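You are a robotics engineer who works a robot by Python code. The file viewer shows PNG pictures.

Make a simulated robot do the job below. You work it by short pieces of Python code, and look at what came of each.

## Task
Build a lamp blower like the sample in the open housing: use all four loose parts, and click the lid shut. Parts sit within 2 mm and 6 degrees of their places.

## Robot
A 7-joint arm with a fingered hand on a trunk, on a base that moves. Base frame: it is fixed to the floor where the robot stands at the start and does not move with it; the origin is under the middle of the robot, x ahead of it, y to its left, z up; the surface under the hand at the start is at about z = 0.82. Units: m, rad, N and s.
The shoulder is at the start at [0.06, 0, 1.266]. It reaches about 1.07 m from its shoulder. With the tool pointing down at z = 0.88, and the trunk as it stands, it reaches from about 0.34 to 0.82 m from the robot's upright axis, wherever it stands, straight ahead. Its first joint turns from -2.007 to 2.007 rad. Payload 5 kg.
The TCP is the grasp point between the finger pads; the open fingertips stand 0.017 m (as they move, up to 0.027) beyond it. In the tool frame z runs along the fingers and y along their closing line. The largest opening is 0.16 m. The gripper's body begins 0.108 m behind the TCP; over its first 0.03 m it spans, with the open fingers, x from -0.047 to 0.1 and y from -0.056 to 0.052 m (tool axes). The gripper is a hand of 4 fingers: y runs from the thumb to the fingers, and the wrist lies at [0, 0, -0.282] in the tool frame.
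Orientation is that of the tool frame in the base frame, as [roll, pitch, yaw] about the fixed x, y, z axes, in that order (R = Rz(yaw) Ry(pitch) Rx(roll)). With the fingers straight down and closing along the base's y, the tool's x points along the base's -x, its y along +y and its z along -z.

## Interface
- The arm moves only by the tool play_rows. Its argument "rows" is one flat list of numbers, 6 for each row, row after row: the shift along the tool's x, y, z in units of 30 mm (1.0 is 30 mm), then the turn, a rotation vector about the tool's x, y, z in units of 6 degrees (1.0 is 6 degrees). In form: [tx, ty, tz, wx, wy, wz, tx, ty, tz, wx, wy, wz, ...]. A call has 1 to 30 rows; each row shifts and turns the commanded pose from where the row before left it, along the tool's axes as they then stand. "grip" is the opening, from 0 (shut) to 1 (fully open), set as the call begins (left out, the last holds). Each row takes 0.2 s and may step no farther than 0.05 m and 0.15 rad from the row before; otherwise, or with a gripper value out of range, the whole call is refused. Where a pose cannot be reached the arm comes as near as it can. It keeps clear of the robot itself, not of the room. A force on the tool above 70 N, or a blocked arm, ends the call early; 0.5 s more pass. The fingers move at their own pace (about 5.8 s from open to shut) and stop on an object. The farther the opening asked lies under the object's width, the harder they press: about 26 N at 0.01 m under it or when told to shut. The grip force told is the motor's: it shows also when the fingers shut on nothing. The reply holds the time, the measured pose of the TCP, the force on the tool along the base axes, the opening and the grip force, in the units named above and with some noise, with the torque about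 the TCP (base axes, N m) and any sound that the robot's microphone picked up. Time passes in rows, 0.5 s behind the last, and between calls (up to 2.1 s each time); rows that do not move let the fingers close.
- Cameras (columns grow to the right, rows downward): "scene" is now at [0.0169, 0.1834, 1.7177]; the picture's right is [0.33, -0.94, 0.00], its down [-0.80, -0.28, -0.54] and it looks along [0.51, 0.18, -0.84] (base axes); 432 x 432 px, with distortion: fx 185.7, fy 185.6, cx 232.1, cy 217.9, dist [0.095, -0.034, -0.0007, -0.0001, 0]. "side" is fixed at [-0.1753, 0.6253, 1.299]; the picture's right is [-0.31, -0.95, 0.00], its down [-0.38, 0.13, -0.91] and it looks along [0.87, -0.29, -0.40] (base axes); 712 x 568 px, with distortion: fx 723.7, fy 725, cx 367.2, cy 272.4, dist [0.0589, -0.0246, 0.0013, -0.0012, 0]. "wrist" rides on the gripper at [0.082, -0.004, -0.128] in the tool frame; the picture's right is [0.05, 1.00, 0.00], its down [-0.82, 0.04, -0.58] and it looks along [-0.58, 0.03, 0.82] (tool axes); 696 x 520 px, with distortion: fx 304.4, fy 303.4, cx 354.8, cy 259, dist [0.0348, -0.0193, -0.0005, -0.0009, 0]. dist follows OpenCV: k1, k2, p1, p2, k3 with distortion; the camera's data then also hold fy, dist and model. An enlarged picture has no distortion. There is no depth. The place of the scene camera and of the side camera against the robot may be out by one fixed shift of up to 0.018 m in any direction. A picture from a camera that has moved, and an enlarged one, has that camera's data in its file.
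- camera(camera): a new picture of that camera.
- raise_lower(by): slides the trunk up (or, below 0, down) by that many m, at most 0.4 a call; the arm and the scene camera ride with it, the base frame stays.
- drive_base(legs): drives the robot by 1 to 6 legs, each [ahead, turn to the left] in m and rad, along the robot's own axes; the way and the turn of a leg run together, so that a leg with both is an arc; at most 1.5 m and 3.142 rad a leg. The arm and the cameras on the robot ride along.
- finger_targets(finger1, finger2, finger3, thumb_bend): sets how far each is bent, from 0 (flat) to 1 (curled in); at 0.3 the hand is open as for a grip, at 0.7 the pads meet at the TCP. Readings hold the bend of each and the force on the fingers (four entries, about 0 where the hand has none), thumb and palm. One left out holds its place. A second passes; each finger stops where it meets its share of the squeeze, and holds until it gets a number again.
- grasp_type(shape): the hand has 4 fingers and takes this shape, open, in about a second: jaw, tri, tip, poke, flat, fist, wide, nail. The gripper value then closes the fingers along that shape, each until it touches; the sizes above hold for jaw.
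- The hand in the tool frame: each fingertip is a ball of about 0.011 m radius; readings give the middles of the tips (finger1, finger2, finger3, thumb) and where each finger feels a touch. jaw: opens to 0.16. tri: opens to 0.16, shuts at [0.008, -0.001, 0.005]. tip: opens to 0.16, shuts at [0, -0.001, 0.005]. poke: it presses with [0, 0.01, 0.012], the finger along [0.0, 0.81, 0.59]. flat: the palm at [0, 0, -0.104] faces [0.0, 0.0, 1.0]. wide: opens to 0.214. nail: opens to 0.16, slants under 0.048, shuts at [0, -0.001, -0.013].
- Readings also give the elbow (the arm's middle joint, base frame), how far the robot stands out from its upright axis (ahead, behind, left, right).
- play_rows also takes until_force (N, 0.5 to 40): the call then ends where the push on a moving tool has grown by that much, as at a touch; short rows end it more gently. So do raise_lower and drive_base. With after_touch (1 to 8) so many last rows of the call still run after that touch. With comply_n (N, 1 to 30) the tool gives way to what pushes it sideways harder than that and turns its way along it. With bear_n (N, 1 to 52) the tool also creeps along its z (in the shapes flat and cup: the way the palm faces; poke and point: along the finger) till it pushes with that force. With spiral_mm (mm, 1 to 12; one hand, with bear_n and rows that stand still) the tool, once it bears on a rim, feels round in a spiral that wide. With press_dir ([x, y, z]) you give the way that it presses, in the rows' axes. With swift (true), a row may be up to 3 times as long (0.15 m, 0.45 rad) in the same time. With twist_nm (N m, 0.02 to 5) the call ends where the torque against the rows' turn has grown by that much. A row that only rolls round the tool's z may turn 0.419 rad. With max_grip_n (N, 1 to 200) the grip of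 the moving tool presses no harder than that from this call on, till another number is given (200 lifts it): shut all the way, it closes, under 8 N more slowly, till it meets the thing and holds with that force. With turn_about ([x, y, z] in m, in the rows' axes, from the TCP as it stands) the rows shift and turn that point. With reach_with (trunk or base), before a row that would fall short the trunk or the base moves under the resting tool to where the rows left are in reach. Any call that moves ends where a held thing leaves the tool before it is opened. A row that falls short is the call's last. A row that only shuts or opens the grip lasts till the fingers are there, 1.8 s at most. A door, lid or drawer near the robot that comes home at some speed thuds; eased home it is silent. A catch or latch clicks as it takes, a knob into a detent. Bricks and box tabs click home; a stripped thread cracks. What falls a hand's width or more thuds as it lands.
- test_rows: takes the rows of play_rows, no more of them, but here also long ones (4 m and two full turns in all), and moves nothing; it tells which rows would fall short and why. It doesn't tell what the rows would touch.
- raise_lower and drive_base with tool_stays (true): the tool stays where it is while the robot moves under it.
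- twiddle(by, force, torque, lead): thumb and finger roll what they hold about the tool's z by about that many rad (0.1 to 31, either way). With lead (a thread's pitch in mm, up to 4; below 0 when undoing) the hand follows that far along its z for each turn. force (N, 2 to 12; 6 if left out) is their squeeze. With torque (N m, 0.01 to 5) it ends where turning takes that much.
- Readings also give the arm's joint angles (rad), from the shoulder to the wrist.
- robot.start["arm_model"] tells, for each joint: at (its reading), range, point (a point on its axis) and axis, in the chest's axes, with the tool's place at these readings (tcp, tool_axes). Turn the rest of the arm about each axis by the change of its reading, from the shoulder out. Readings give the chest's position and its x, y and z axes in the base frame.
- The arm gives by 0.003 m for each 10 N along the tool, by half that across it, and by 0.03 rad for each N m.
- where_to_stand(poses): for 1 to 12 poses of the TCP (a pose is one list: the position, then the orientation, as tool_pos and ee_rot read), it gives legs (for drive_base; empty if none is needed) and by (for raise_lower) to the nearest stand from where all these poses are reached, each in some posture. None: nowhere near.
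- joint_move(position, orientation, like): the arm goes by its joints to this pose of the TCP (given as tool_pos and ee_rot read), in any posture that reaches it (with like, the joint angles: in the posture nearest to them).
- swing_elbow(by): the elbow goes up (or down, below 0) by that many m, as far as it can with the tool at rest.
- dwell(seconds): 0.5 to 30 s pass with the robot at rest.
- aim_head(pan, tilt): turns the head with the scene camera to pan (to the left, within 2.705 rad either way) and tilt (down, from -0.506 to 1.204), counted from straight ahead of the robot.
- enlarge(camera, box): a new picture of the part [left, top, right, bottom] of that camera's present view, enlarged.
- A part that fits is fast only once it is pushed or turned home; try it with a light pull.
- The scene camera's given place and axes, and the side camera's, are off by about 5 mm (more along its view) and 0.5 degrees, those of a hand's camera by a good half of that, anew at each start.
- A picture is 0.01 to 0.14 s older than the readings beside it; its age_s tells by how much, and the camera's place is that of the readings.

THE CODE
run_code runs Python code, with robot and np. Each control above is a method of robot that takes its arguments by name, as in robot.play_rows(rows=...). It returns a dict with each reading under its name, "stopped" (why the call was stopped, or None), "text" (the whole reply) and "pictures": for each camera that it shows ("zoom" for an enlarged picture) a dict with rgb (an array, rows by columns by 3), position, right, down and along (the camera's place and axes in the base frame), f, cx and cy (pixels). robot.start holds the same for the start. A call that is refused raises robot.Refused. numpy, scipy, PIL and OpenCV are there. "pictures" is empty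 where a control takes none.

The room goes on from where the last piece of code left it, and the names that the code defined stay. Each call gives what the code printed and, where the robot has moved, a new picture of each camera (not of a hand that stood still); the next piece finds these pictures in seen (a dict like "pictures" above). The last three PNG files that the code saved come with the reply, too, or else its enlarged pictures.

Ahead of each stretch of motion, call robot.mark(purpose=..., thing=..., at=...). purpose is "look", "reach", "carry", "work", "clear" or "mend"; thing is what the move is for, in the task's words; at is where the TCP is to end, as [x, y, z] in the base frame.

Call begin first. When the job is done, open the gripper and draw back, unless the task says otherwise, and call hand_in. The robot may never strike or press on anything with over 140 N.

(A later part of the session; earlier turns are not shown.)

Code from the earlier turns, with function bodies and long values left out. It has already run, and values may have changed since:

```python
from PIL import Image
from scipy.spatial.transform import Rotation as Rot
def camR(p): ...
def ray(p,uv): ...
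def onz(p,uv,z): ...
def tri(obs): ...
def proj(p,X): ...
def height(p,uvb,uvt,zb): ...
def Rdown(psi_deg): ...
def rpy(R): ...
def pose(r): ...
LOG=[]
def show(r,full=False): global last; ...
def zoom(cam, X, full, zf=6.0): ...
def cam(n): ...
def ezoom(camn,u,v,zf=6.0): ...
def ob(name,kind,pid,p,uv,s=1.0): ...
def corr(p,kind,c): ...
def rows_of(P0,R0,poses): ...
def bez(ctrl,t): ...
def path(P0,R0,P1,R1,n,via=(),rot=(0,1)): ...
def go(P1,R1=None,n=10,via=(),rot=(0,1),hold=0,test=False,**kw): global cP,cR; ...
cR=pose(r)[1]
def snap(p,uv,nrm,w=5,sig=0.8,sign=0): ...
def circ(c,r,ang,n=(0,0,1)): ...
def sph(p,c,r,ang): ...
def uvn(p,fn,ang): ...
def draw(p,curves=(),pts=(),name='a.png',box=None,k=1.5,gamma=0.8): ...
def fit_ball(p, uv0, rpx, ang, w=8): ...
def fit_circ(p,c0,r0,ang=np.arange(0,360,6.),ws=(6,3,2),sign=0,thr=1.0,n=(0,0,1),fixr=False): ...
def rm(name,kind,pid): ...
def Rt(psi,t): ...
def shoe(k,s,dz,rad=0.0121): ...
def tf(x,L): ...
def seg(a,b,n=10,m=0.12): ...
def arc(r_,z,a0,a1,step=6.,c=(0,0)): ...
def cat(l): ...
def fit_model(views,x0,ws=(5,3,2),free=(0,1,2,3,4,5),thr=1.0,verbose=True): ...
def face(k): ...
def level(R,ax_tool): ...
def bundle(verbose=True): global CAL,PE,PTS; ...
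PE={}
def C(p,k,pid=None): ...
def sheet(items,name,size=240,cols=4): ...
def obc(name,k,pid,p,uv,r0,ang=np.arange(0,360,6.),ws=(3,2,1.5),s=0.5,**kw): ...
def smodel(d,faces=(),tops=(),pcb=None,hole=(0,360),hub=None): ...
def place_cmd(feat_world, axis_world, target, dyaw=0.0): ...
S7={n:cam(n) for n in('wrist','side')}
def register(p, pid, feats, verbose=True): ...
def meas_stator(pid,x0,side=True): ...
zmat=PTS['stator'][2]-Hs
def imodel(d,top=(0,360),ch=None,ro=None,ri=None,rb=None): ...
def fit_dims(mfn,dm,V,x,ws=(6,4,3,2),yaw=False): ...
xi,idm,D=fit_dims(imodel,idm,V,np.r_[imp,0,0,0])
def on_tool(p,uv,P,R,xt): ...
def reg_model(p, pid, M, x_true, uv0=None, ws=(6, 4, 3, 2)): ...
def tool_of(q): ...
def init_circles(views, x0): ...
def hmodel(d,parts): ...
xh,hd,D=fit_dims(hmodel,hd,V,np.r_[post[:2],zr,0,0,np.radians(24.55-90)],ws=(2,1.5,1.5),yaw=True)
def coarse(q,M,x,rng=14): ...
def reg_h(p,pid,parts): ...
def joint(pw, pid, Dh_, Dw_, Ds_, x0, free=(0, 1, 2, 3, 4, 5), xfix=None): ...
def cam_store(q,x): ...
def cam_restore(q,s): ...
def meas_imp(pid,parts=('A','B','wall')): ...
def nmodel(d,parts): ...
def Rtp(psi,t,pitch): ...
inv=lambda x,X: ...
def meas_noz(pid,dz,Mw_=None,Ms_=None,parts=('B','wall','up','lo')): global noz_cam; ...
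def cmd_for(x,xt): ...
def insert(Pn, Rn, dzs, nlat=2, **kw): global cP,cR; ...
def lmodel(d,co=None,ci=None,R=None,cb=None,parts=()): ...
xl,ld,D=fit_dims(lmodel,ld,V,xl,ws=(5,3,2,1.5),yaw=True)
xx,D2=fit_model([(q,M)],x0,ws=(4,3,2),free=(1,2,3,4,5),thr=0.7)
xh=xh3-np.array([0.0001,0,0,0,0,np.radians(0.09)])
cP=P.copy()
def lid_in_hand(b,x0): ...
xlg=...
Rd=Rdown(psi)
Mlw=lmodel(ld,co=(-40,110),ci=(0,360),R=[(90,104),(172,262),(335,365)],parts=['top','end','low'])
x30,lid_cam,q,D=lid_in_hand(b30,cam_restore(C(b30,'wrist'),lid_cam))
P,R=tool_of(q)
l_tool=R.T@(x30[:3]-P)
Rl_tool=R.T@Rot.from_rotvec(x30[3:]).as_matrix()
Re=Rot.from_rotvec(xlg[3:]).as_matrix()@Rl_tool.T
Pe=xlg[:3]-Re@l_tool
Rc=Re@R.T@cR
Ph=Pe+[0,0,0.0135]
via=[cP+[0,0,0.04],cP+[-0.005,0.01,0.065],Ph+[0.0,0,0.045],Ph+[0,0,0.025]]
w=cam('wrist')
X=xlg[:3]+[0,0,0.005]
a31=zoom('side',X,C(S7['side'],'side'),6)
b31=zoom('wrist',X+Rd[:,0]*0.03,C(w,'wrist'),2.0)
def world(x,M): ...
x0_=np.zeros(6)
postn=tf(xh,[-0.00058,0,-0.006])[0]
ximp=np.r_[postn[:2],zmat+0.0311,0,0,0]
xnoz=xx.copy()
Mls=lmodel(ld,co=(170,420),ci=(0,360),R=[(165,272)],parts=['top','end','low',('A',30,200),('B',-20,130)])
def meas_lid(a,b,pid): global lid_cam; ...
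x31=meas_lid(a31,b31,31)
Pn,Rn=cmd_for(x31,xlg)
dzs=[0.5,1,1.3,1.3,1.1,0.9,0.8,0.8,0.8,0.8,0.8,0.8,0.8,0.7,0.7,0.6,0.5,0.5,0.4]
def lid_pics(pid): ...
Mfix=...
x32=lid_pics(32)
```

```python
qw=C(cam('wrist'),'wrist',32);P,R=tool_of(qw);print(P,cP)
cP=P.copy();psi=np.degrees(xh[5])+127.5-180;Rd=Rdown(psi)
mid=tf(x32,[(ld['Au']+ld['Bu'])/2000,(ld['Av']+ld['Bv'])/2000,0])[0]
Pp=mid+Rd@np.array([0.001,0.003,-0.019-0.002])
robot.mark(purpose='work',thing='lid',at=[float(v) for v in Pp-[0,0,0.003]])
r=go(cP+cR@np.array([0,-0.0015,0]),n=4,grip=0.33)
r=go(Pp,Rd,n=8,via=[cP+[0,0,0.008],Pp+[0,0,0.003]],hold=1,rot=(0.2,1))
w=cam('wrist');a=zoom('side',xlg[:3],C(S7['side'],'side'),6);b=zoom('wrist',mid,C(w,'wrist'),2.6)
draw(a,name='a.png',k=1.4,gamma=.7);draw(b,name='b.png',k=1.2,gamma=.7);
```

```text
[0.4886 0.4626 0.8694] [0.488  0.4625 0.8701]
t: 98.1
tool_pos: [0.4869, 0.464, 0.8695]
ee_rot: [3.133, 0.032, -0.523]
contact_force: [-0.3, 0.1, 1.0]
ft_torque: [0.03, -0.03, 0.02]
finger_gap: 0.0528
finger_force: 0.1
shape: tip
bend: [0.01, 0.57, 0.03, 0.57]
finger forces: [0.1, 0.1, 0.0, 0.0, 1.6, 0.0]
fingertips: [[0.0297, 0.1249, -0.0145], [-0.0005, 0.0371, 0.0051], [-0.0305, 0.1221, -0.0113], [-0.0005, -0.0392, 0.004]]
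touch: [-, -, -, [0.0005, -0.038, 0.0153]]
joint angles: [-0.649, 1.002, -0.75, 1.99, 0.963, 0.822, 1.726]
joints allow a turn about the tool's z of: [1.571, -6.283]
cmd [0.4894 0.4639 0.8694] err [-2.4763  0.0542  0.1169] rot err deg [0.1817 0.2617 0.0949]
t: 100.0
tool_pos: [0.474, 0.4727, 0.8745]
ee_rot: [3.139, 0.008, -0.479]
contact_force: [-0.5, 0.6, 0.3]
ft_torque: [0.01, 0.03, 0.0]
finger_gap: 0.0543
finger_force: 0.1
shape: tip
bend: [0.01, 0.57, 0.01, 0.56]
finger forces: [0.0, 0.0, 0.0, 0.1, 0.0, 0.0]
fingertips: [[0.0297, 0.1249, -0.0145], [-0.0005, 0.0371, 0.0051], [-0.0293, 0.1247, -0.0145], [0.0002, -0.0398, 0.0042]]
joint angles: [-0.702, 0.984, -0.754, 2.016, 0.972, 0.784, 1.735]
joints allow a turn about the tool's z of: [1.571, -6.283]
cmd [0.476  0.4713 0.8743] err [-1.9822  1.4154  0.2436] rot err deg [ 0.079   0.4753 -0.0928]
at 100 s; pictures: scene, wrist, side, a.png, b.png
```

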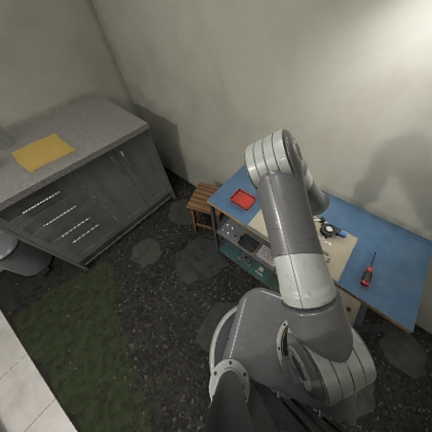

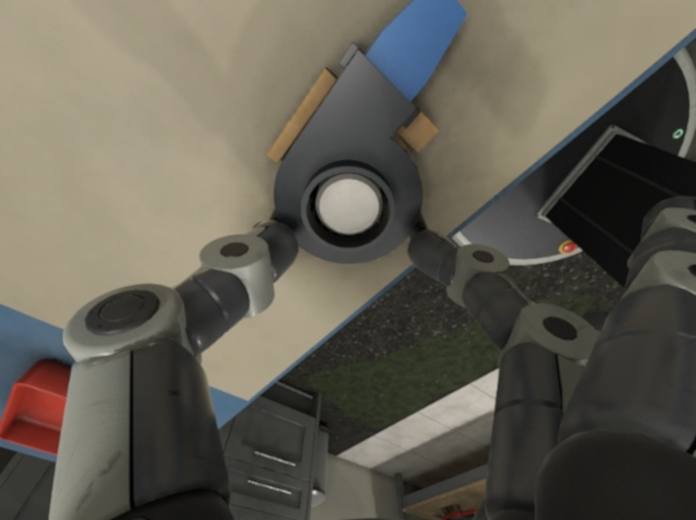

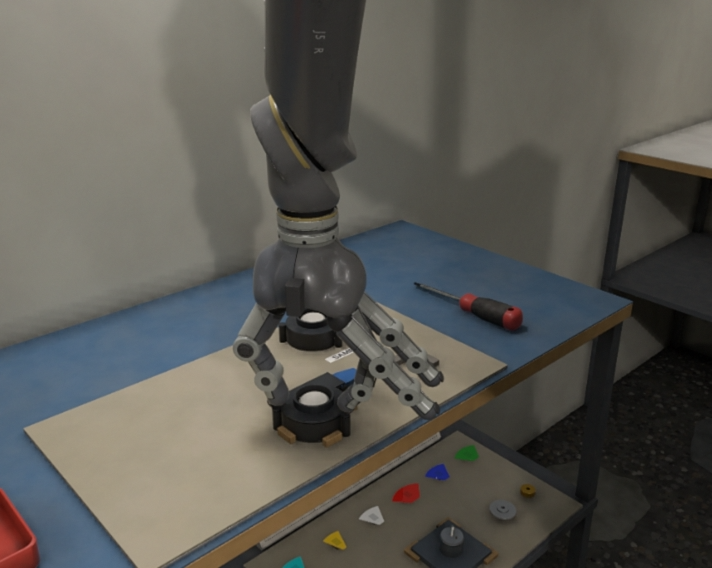

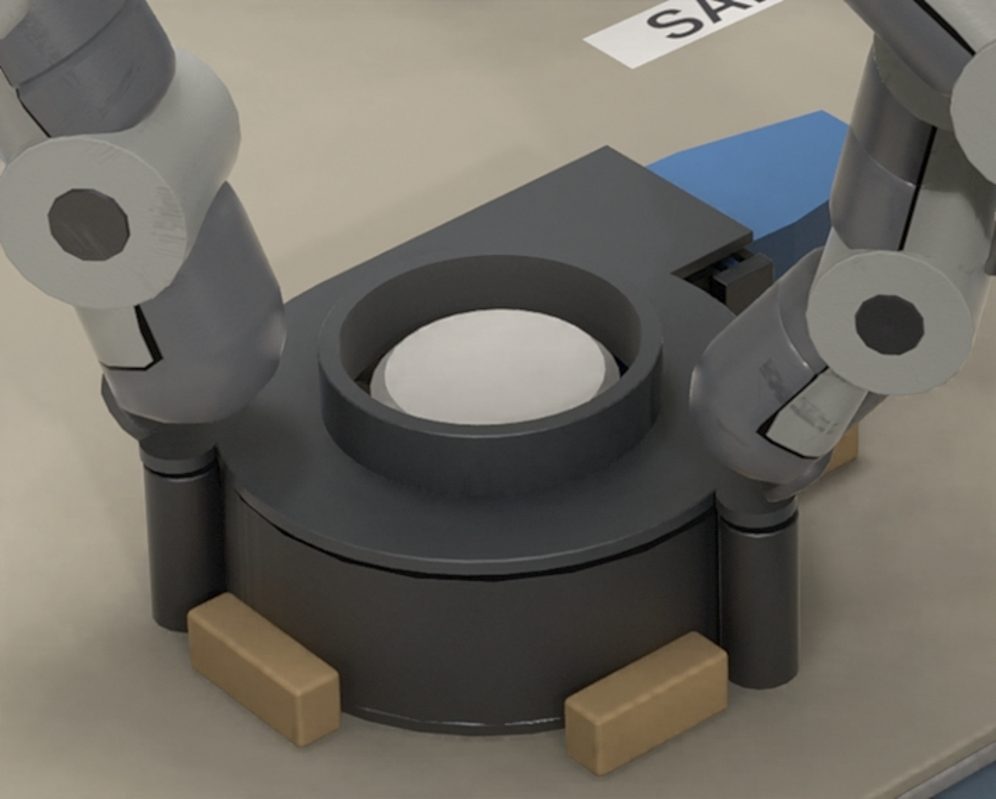

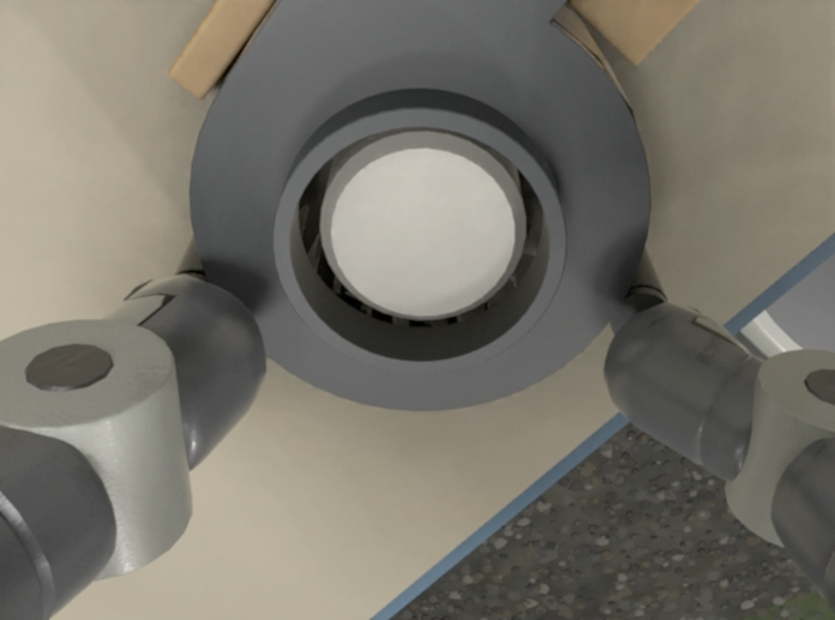

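```python
dzs=[0,0,0.3,0.6]+[0.8]*15
r=insert(cP+Rd@np.array([0.001,0,0]),cR,dzs,until_force=22,grip=0.285)
print(r['text'])
a=zoom('side',xlg[:3],C(S7['side'],'side'),6);draw(a,name='a.png',k=1.4,gamma=.7);
```

```text
t: 104.8
tool_pos: [0.4744, 0.4718, 0.8709]
ee_rot: [3.14, 0.006, -0.474]
contact_force: [-1.1, 0.0, 2.9]
ft_torque: [-0.13, 0.07, -0.03]
finger_gap: 0.0441
finger_force: 0.0
shape: tip
bend: [0.03, 0.59, 0.02, 0.59]
finger forces: [0.0, 4.0, 0.0, 0.0, 0.1, 0.1]
fingertips: [[0.0302, 0.1228, -0.0126], [-0.0003, 0.0315, 0.007], [-0.0293, 0.1247, -0.0145], [-0.0003, -0.0363, 0.0049]]
touch: [-, [0.0022, 0.0319, 0.0193], -, -]
joint angles: [-0.695, 0.99, -0.747, 2.012, 0.979, 0.777, 1.724]
joints allow a turn about the tool's z of: [1.571, -6.283]
heard: snap
stopped in row 18: the force on the tool changed by as much as was asked; the commanded pose now lies on the row's line, as far along as the tool got
cmd [0.4769 0.4708 0.8709] stopped in row 18: the force on the tool changed by as much as was asked; the commanded pose now lies on the row's line, as far along as the tool got
t: 104.8
tool_pos: [0.4744, 0.4718, 0.8709]
ee_rot: [3.14, 0.006, -0.474]
contact_force: [-1.1, 0.0, 2.9]
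ft_torque: [-0.13, 0.07, -0.03]
finger_gap: 0.0441
finger_force: 0.0
shape: tip
bend: [0.03, 0.59, 0.02, 0.59]
finger forces: [0.0, 4.0, 0.0, 0.0, 0.1, 0.1]
fingertips: [[0.0302, 0.1228, -0.0126], [-0.0003, 0.0315, 0.007], [-0.0293, 0.1247, -0.0145], [-0.0003, -0.0363, 0.0049]]
touch: [-, [0.0022, 0.0319, 0.0193], -, -]
joint angles: [-0.695, 0.99, -0.747, 2.012, 0.979, 0.777, 1.724]
elbow: [0.2213, 0.4682, 1.4512]
joints allow a turn about the tool's z of: [1.571, -6.283]
trunk travel left (down, up): [-0.875, 0.115]
robot x, y, heading: [0.1068, 0.0945, 0.753]
stands out: [0.615, 0.302, 0.345, 0.345]
chest position: [0.108, 0.089, 1.2656]
chest axes: [[0.7329, 0.6803, 0.0001], [-0.6803, 0.7329, -0.0001], [-0.0001, 0.0, 1.0]]
head pan, tilt: [0.333, 1.0]
heard: snap
stopped in row 18: the force on the tool changed by as much as was asked; the commanded pose now lies on the row's line, as far along as the tool got
at 105 s; pictures: scene, wrist, side, a.png
```

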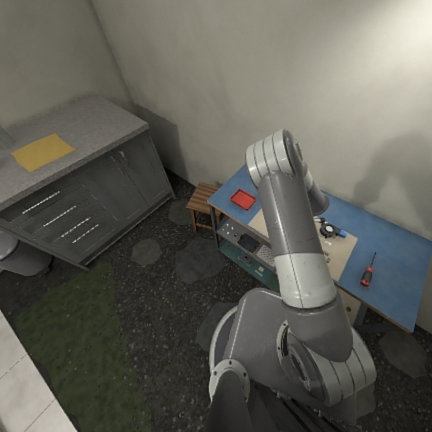

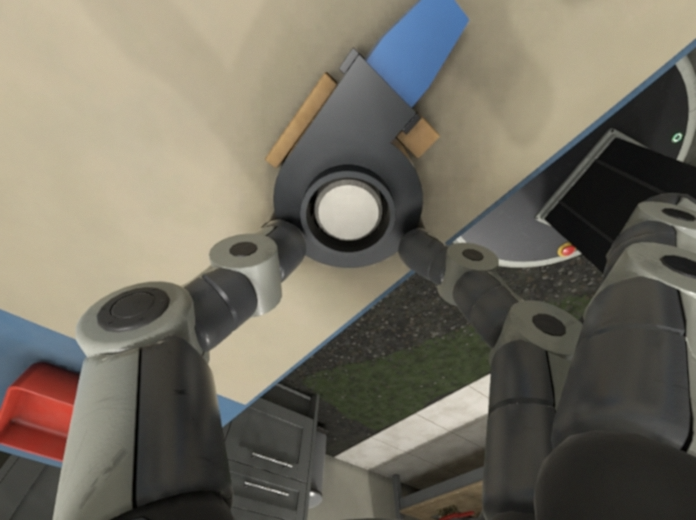

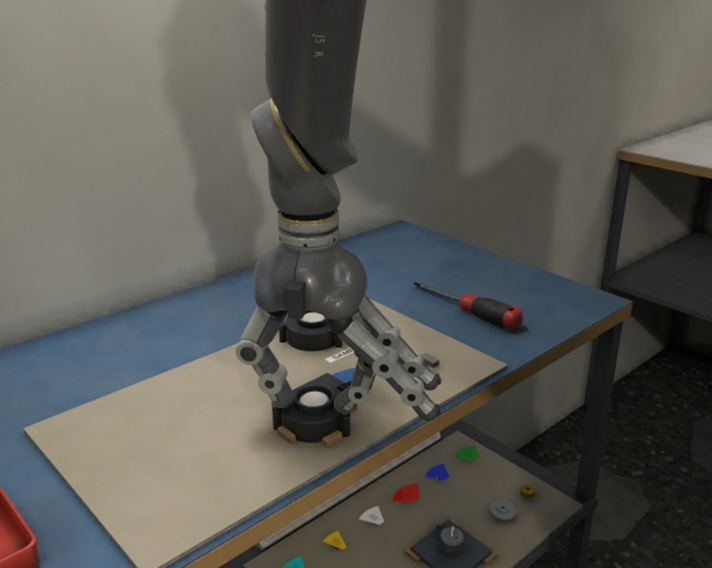

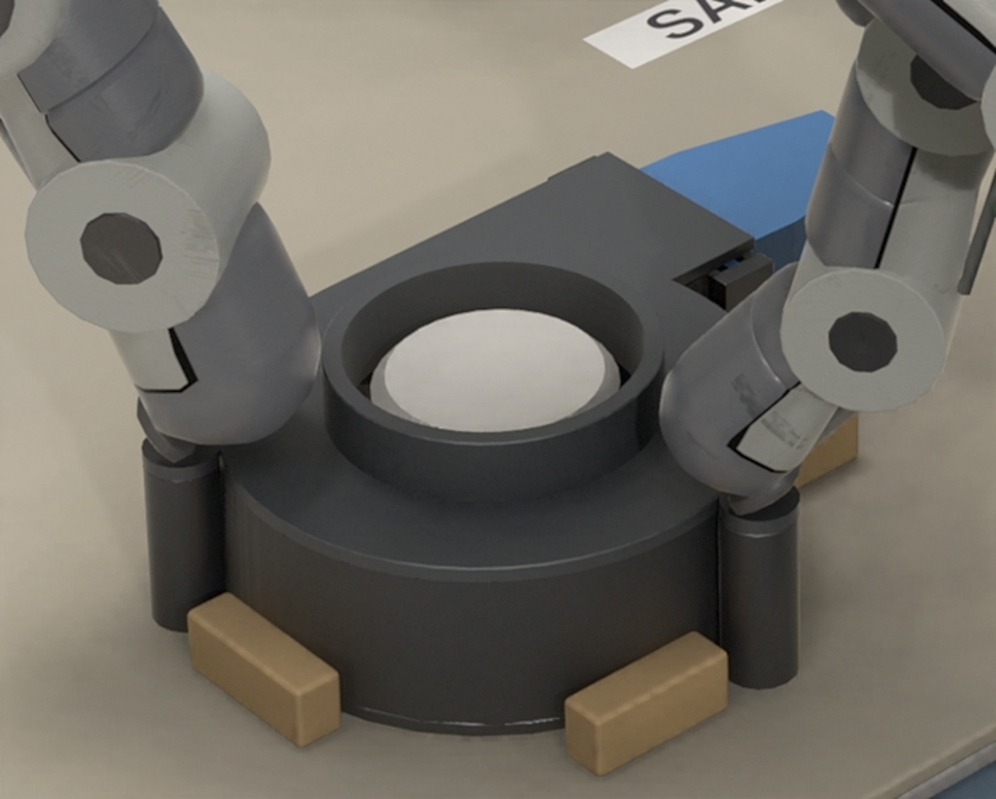

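```python
qs=C(a,'side');Mls2=lmodel(ld,co=(170,420),ci=(0,360),R=[(165,265)],parts=['top','end','low'])
x33,D=fit_model([(qs,Mls2)],coarse(qs,Mls2,xlg+[0,0.0005,0,0,0,0],4),ws=(2.5,2,1.5),free=(1,2,3,4,5),thr=0.6);print((x33-xlg)[:3]*1000,np.degrees((Rot.from_rotvec(x33[3:])*Rot.from_rotvec(xlg[3:]).inv()).as_rotvec()))
sf=C(S7['side'],'side');I=Image.new('RGB',(1200,800))
pts=[tf(xlg,[-0.0358,0.0207,-0.002])[0],tf(xlg,[0.0107,-0.04,-0.002])[0],tf(xlg,[0.045,0.006,-0.002])[0],[0.6787,0.463,0.852],[0.6451,0.3948,0.852],[0.701,0.383,0.852]]
for i,X in enumerate(pts):
    z=zoom('side',X,sf,10);u,v=proj(C(z,'side'),np.array(X))[0].astype(int);I.paste(draw(z,name=None,box=(u-100,v-100,u+100,v+100),k=2,gamma=.55),((i%3)*400,(i//3)*400))
I.save('a.png')
```

```text
fit [0.4905 0.4674 0.8526] [  0.1128  -0.1369 -64.2327] med 0.3 n 159
[ 0.0947  0.8309 -0.0753] [ 0.0207 -0.167   0.6186]
at 105 s; pictures: a.png
```

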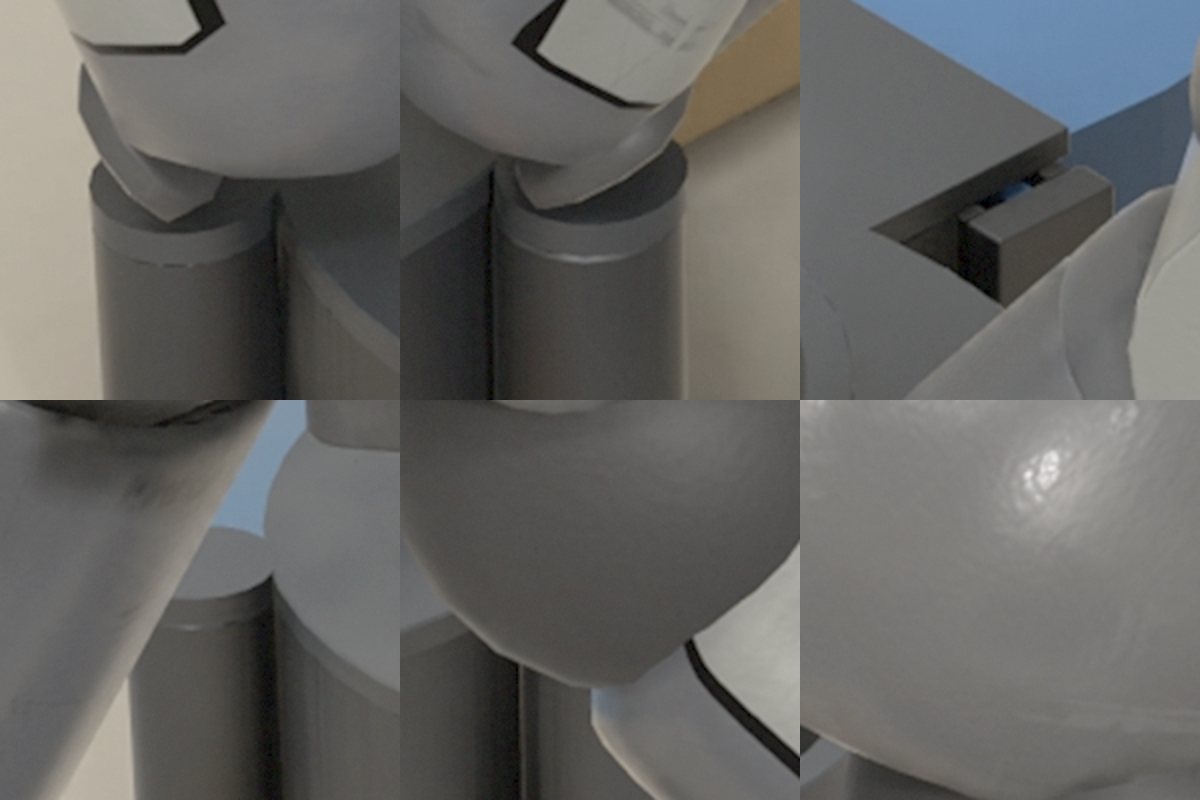

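```python
cP=pose(last)[0];Pend=cP+[0,0,0.17]
robot.mark(purpose='clear',thing='lid',at=[float(v) for v in Pend])
r=go(cP+[0,0,0.015],n=3)
r=go(Pend,n=18,grip=1.0,max_grip_n=200)
w=cam('wrist');a=zoom('side',xlg[:3]+[0.015,-0.015,-0.005],sf,6);b=zoom('wrist',xlg[:3]+[0.015,-0.015,0],C(w,'wrist'),3.5);s_=zoom('side',[0.69,0.405,0.848],sf,6)
qs=C(a,'side');Mls3=lmodel(ld,co=(0,360),ci=(0,360),R=[(90,140),(165,275),(300,365)],parts=['top','end','low',('A',30,200),('B',-20,130)])
x34,D=fit_model([(qs,Mls3)],x33,ws=(2.5,2,1.5),free=(1,2,3,4,5),thr=0.6);print('lid vs pressed',(x34-x33)[:3]*1000,np.degrees((x34-x33)[3:]))
for nm,q_,x0 in(('built',qs,x34),('sample',C(s_,'side'),np.r_[0.6776,0.4213,0.8535,0,0,np.radians(-66)])):
    x0=coarse(q_,Mls3,x0,8);x0[:3]=onz(q_,proj(q_,x0[:3])[0],0.8527);xL,_=fit_model([(q_,Mls3)],x0,ws=(5,3,2,1.5),free=(0,1,5),thr=0.6,verbose=False)
    xI,_=fit_model([(q_,imodel(idm,top=(-110,85)))],np.r_[xL[:2],xL[2]+0.005,0,0,0],ws=(4,2),free=(1,2),verbose=False);print(nm,'hub top against lid top (mm)',(xI-xL)[:3]*1000)
draw(a,name='a.png',k=1.2,gamma=.7);draw(s_,name='b.png',k=1.2,gamma=.7);draw(b,name='c.png',k=1,gamma=.7)
print([ (l['t'],x) for l in LOG for x in l['text'].split('\n') if x.startswith('heard')])
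```

```text
t: 105.7
tool_pos: [0.4732, 0.4701, 0.8846]
ee_rot: [-3.14, 0.006, -0.475]
contact_force: [0.4, 0.2, 0.4]
ft_torque: [-0.03, 0.0, -0.02]
finger_gap: 0.0447
finger_force: 0.0
shape: tip
bend: [0.03, 0.59, 0.02, 0.59]
finger forces: [0.1, 0.0, 0.1, 0.0, 0.1, 0.0]
fingertips: [[0.0302, 0.1228, -0.0126], [-0.0005, 0.0327, 0.0068], [-0.0293, 0.1247, -0.0145], [-0.0003, -0.0363, 0.0049]]
joint angles: [-0.71, 0.96, -0.766, 2.03, 0.955, 0.787, 1.733]
joints allow a turn about the tool's z of: [1.571, -6.283]
cmd [0.4744 0.4718 0.8859] err [-1.2 -1.7 -1.3] rot err deg [0.2387 0.2637 0.1356]
t: 109.5
tool_pos: [0.4756, 0.4712, 1.0405]
ee_rot: [-3.14, 0.006, -0.473]
contact_force: [-0.1, -0.1, 0.8]
ft_torque: [-0.04, -0.01, 0.01]
finger_gap: 0.1597
finger_force: 0.0
shape: tip
bend: [0.03, 0.3, 0.02, 0.3]
finger forces: [0.1, 0.0, 0.0, 0.1, 0.0, 0.1]
fingertips: [[0.0302, 0.1228, -0.0126], [0.0003, 0.0913, 0.0055], [-0.0293, 0.1247, -0.0145], [-0.0003, -0.0926, 0.0044]]
joint angles: [-0.909, 0.696, -1.052, 2.047, 0.532, 1.038, 1.904]
joints allow a turn about the tool's z of: [2.094, -6.283]
cmd [0.4744 0.4718 1.0409] err [ 1.2 -0.6 -0.4] rot err deg [0.2384 0.2639 0.2502]
fit [0.4905 0.4674 0.8525] [ -0.025   -0.2119 -64.225 ] med 0.31 n 282
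lid vs pressed [ 0.      0.0231 -0.1101] [-0.1378 -0.075   0.0077]
built hub top against lid top (mm) [ 0.     -0.1397  5.1992]
sample hub top against lid top (mm) [0.     0.0008 5.2797]
[(104.8, 'heard: snap')]
at 110 s; pictures: scene, wrist, side, a.png, b.png, c.png
```

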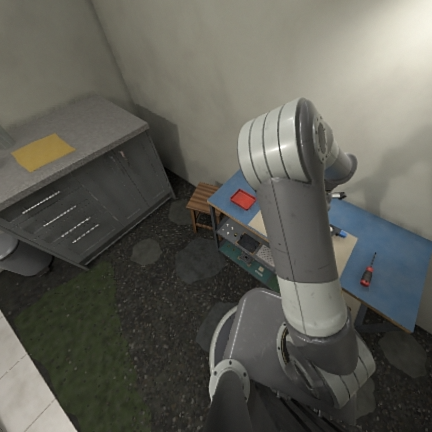

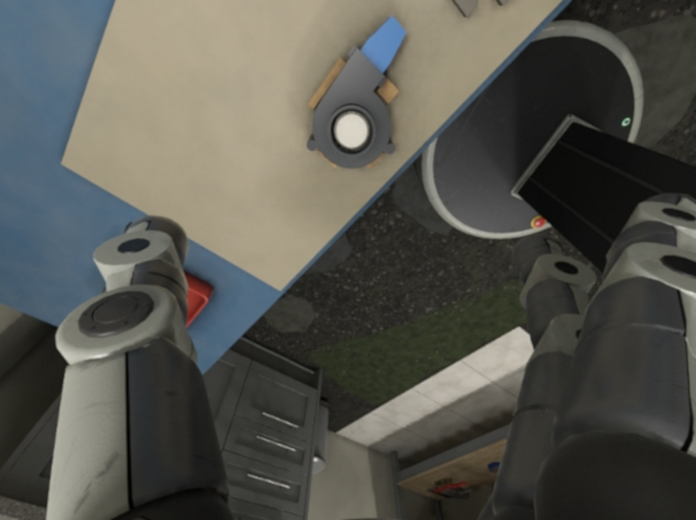

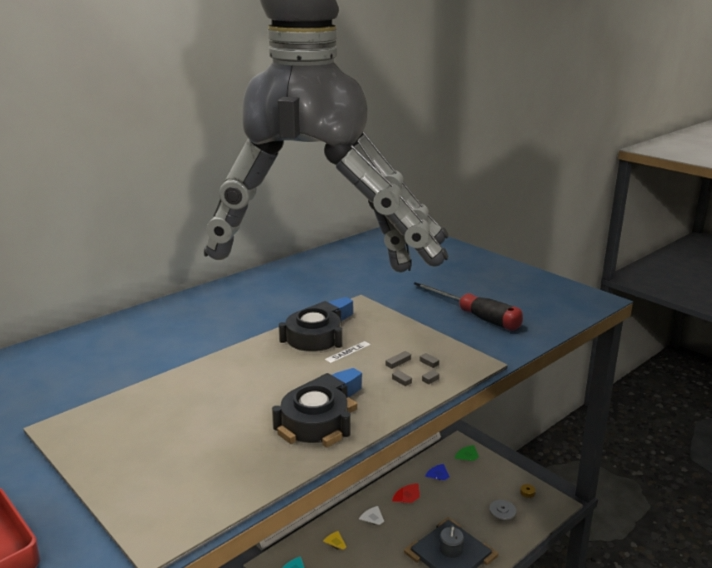

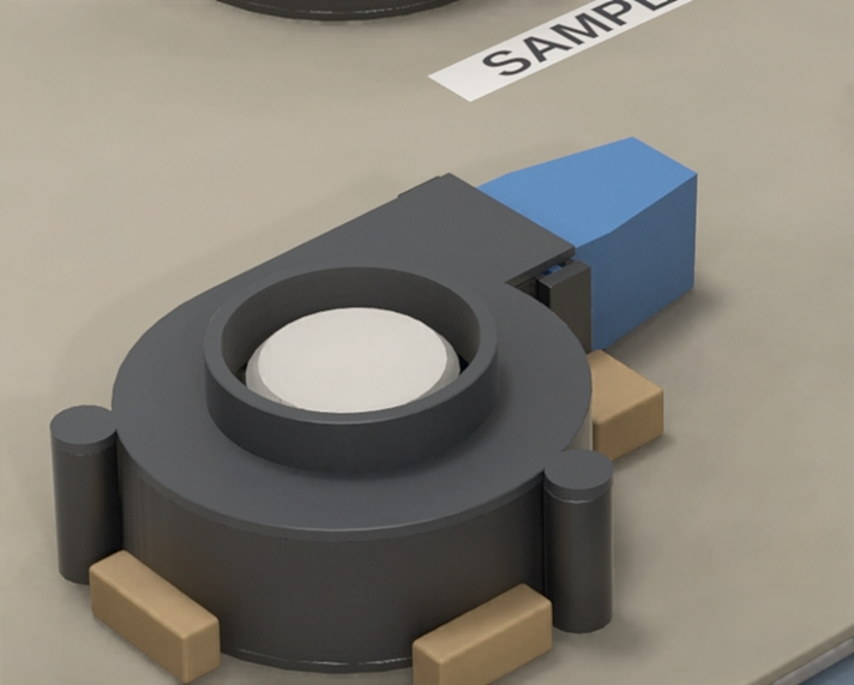

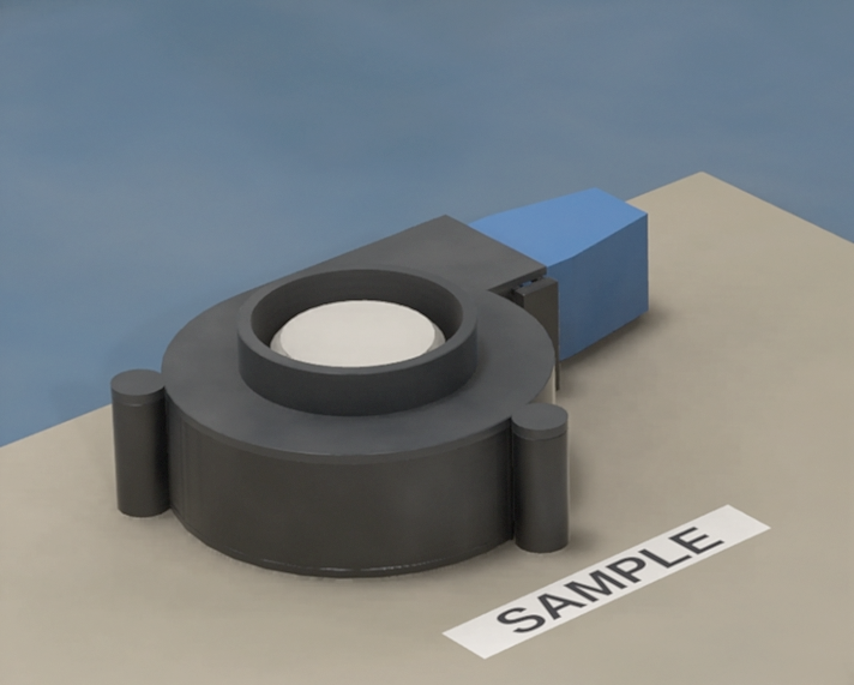

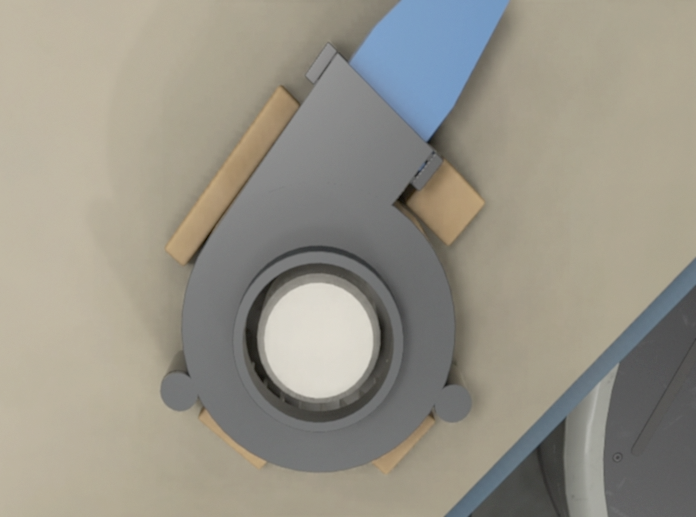

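Request:
hand_in()

```text
Handed in.
```

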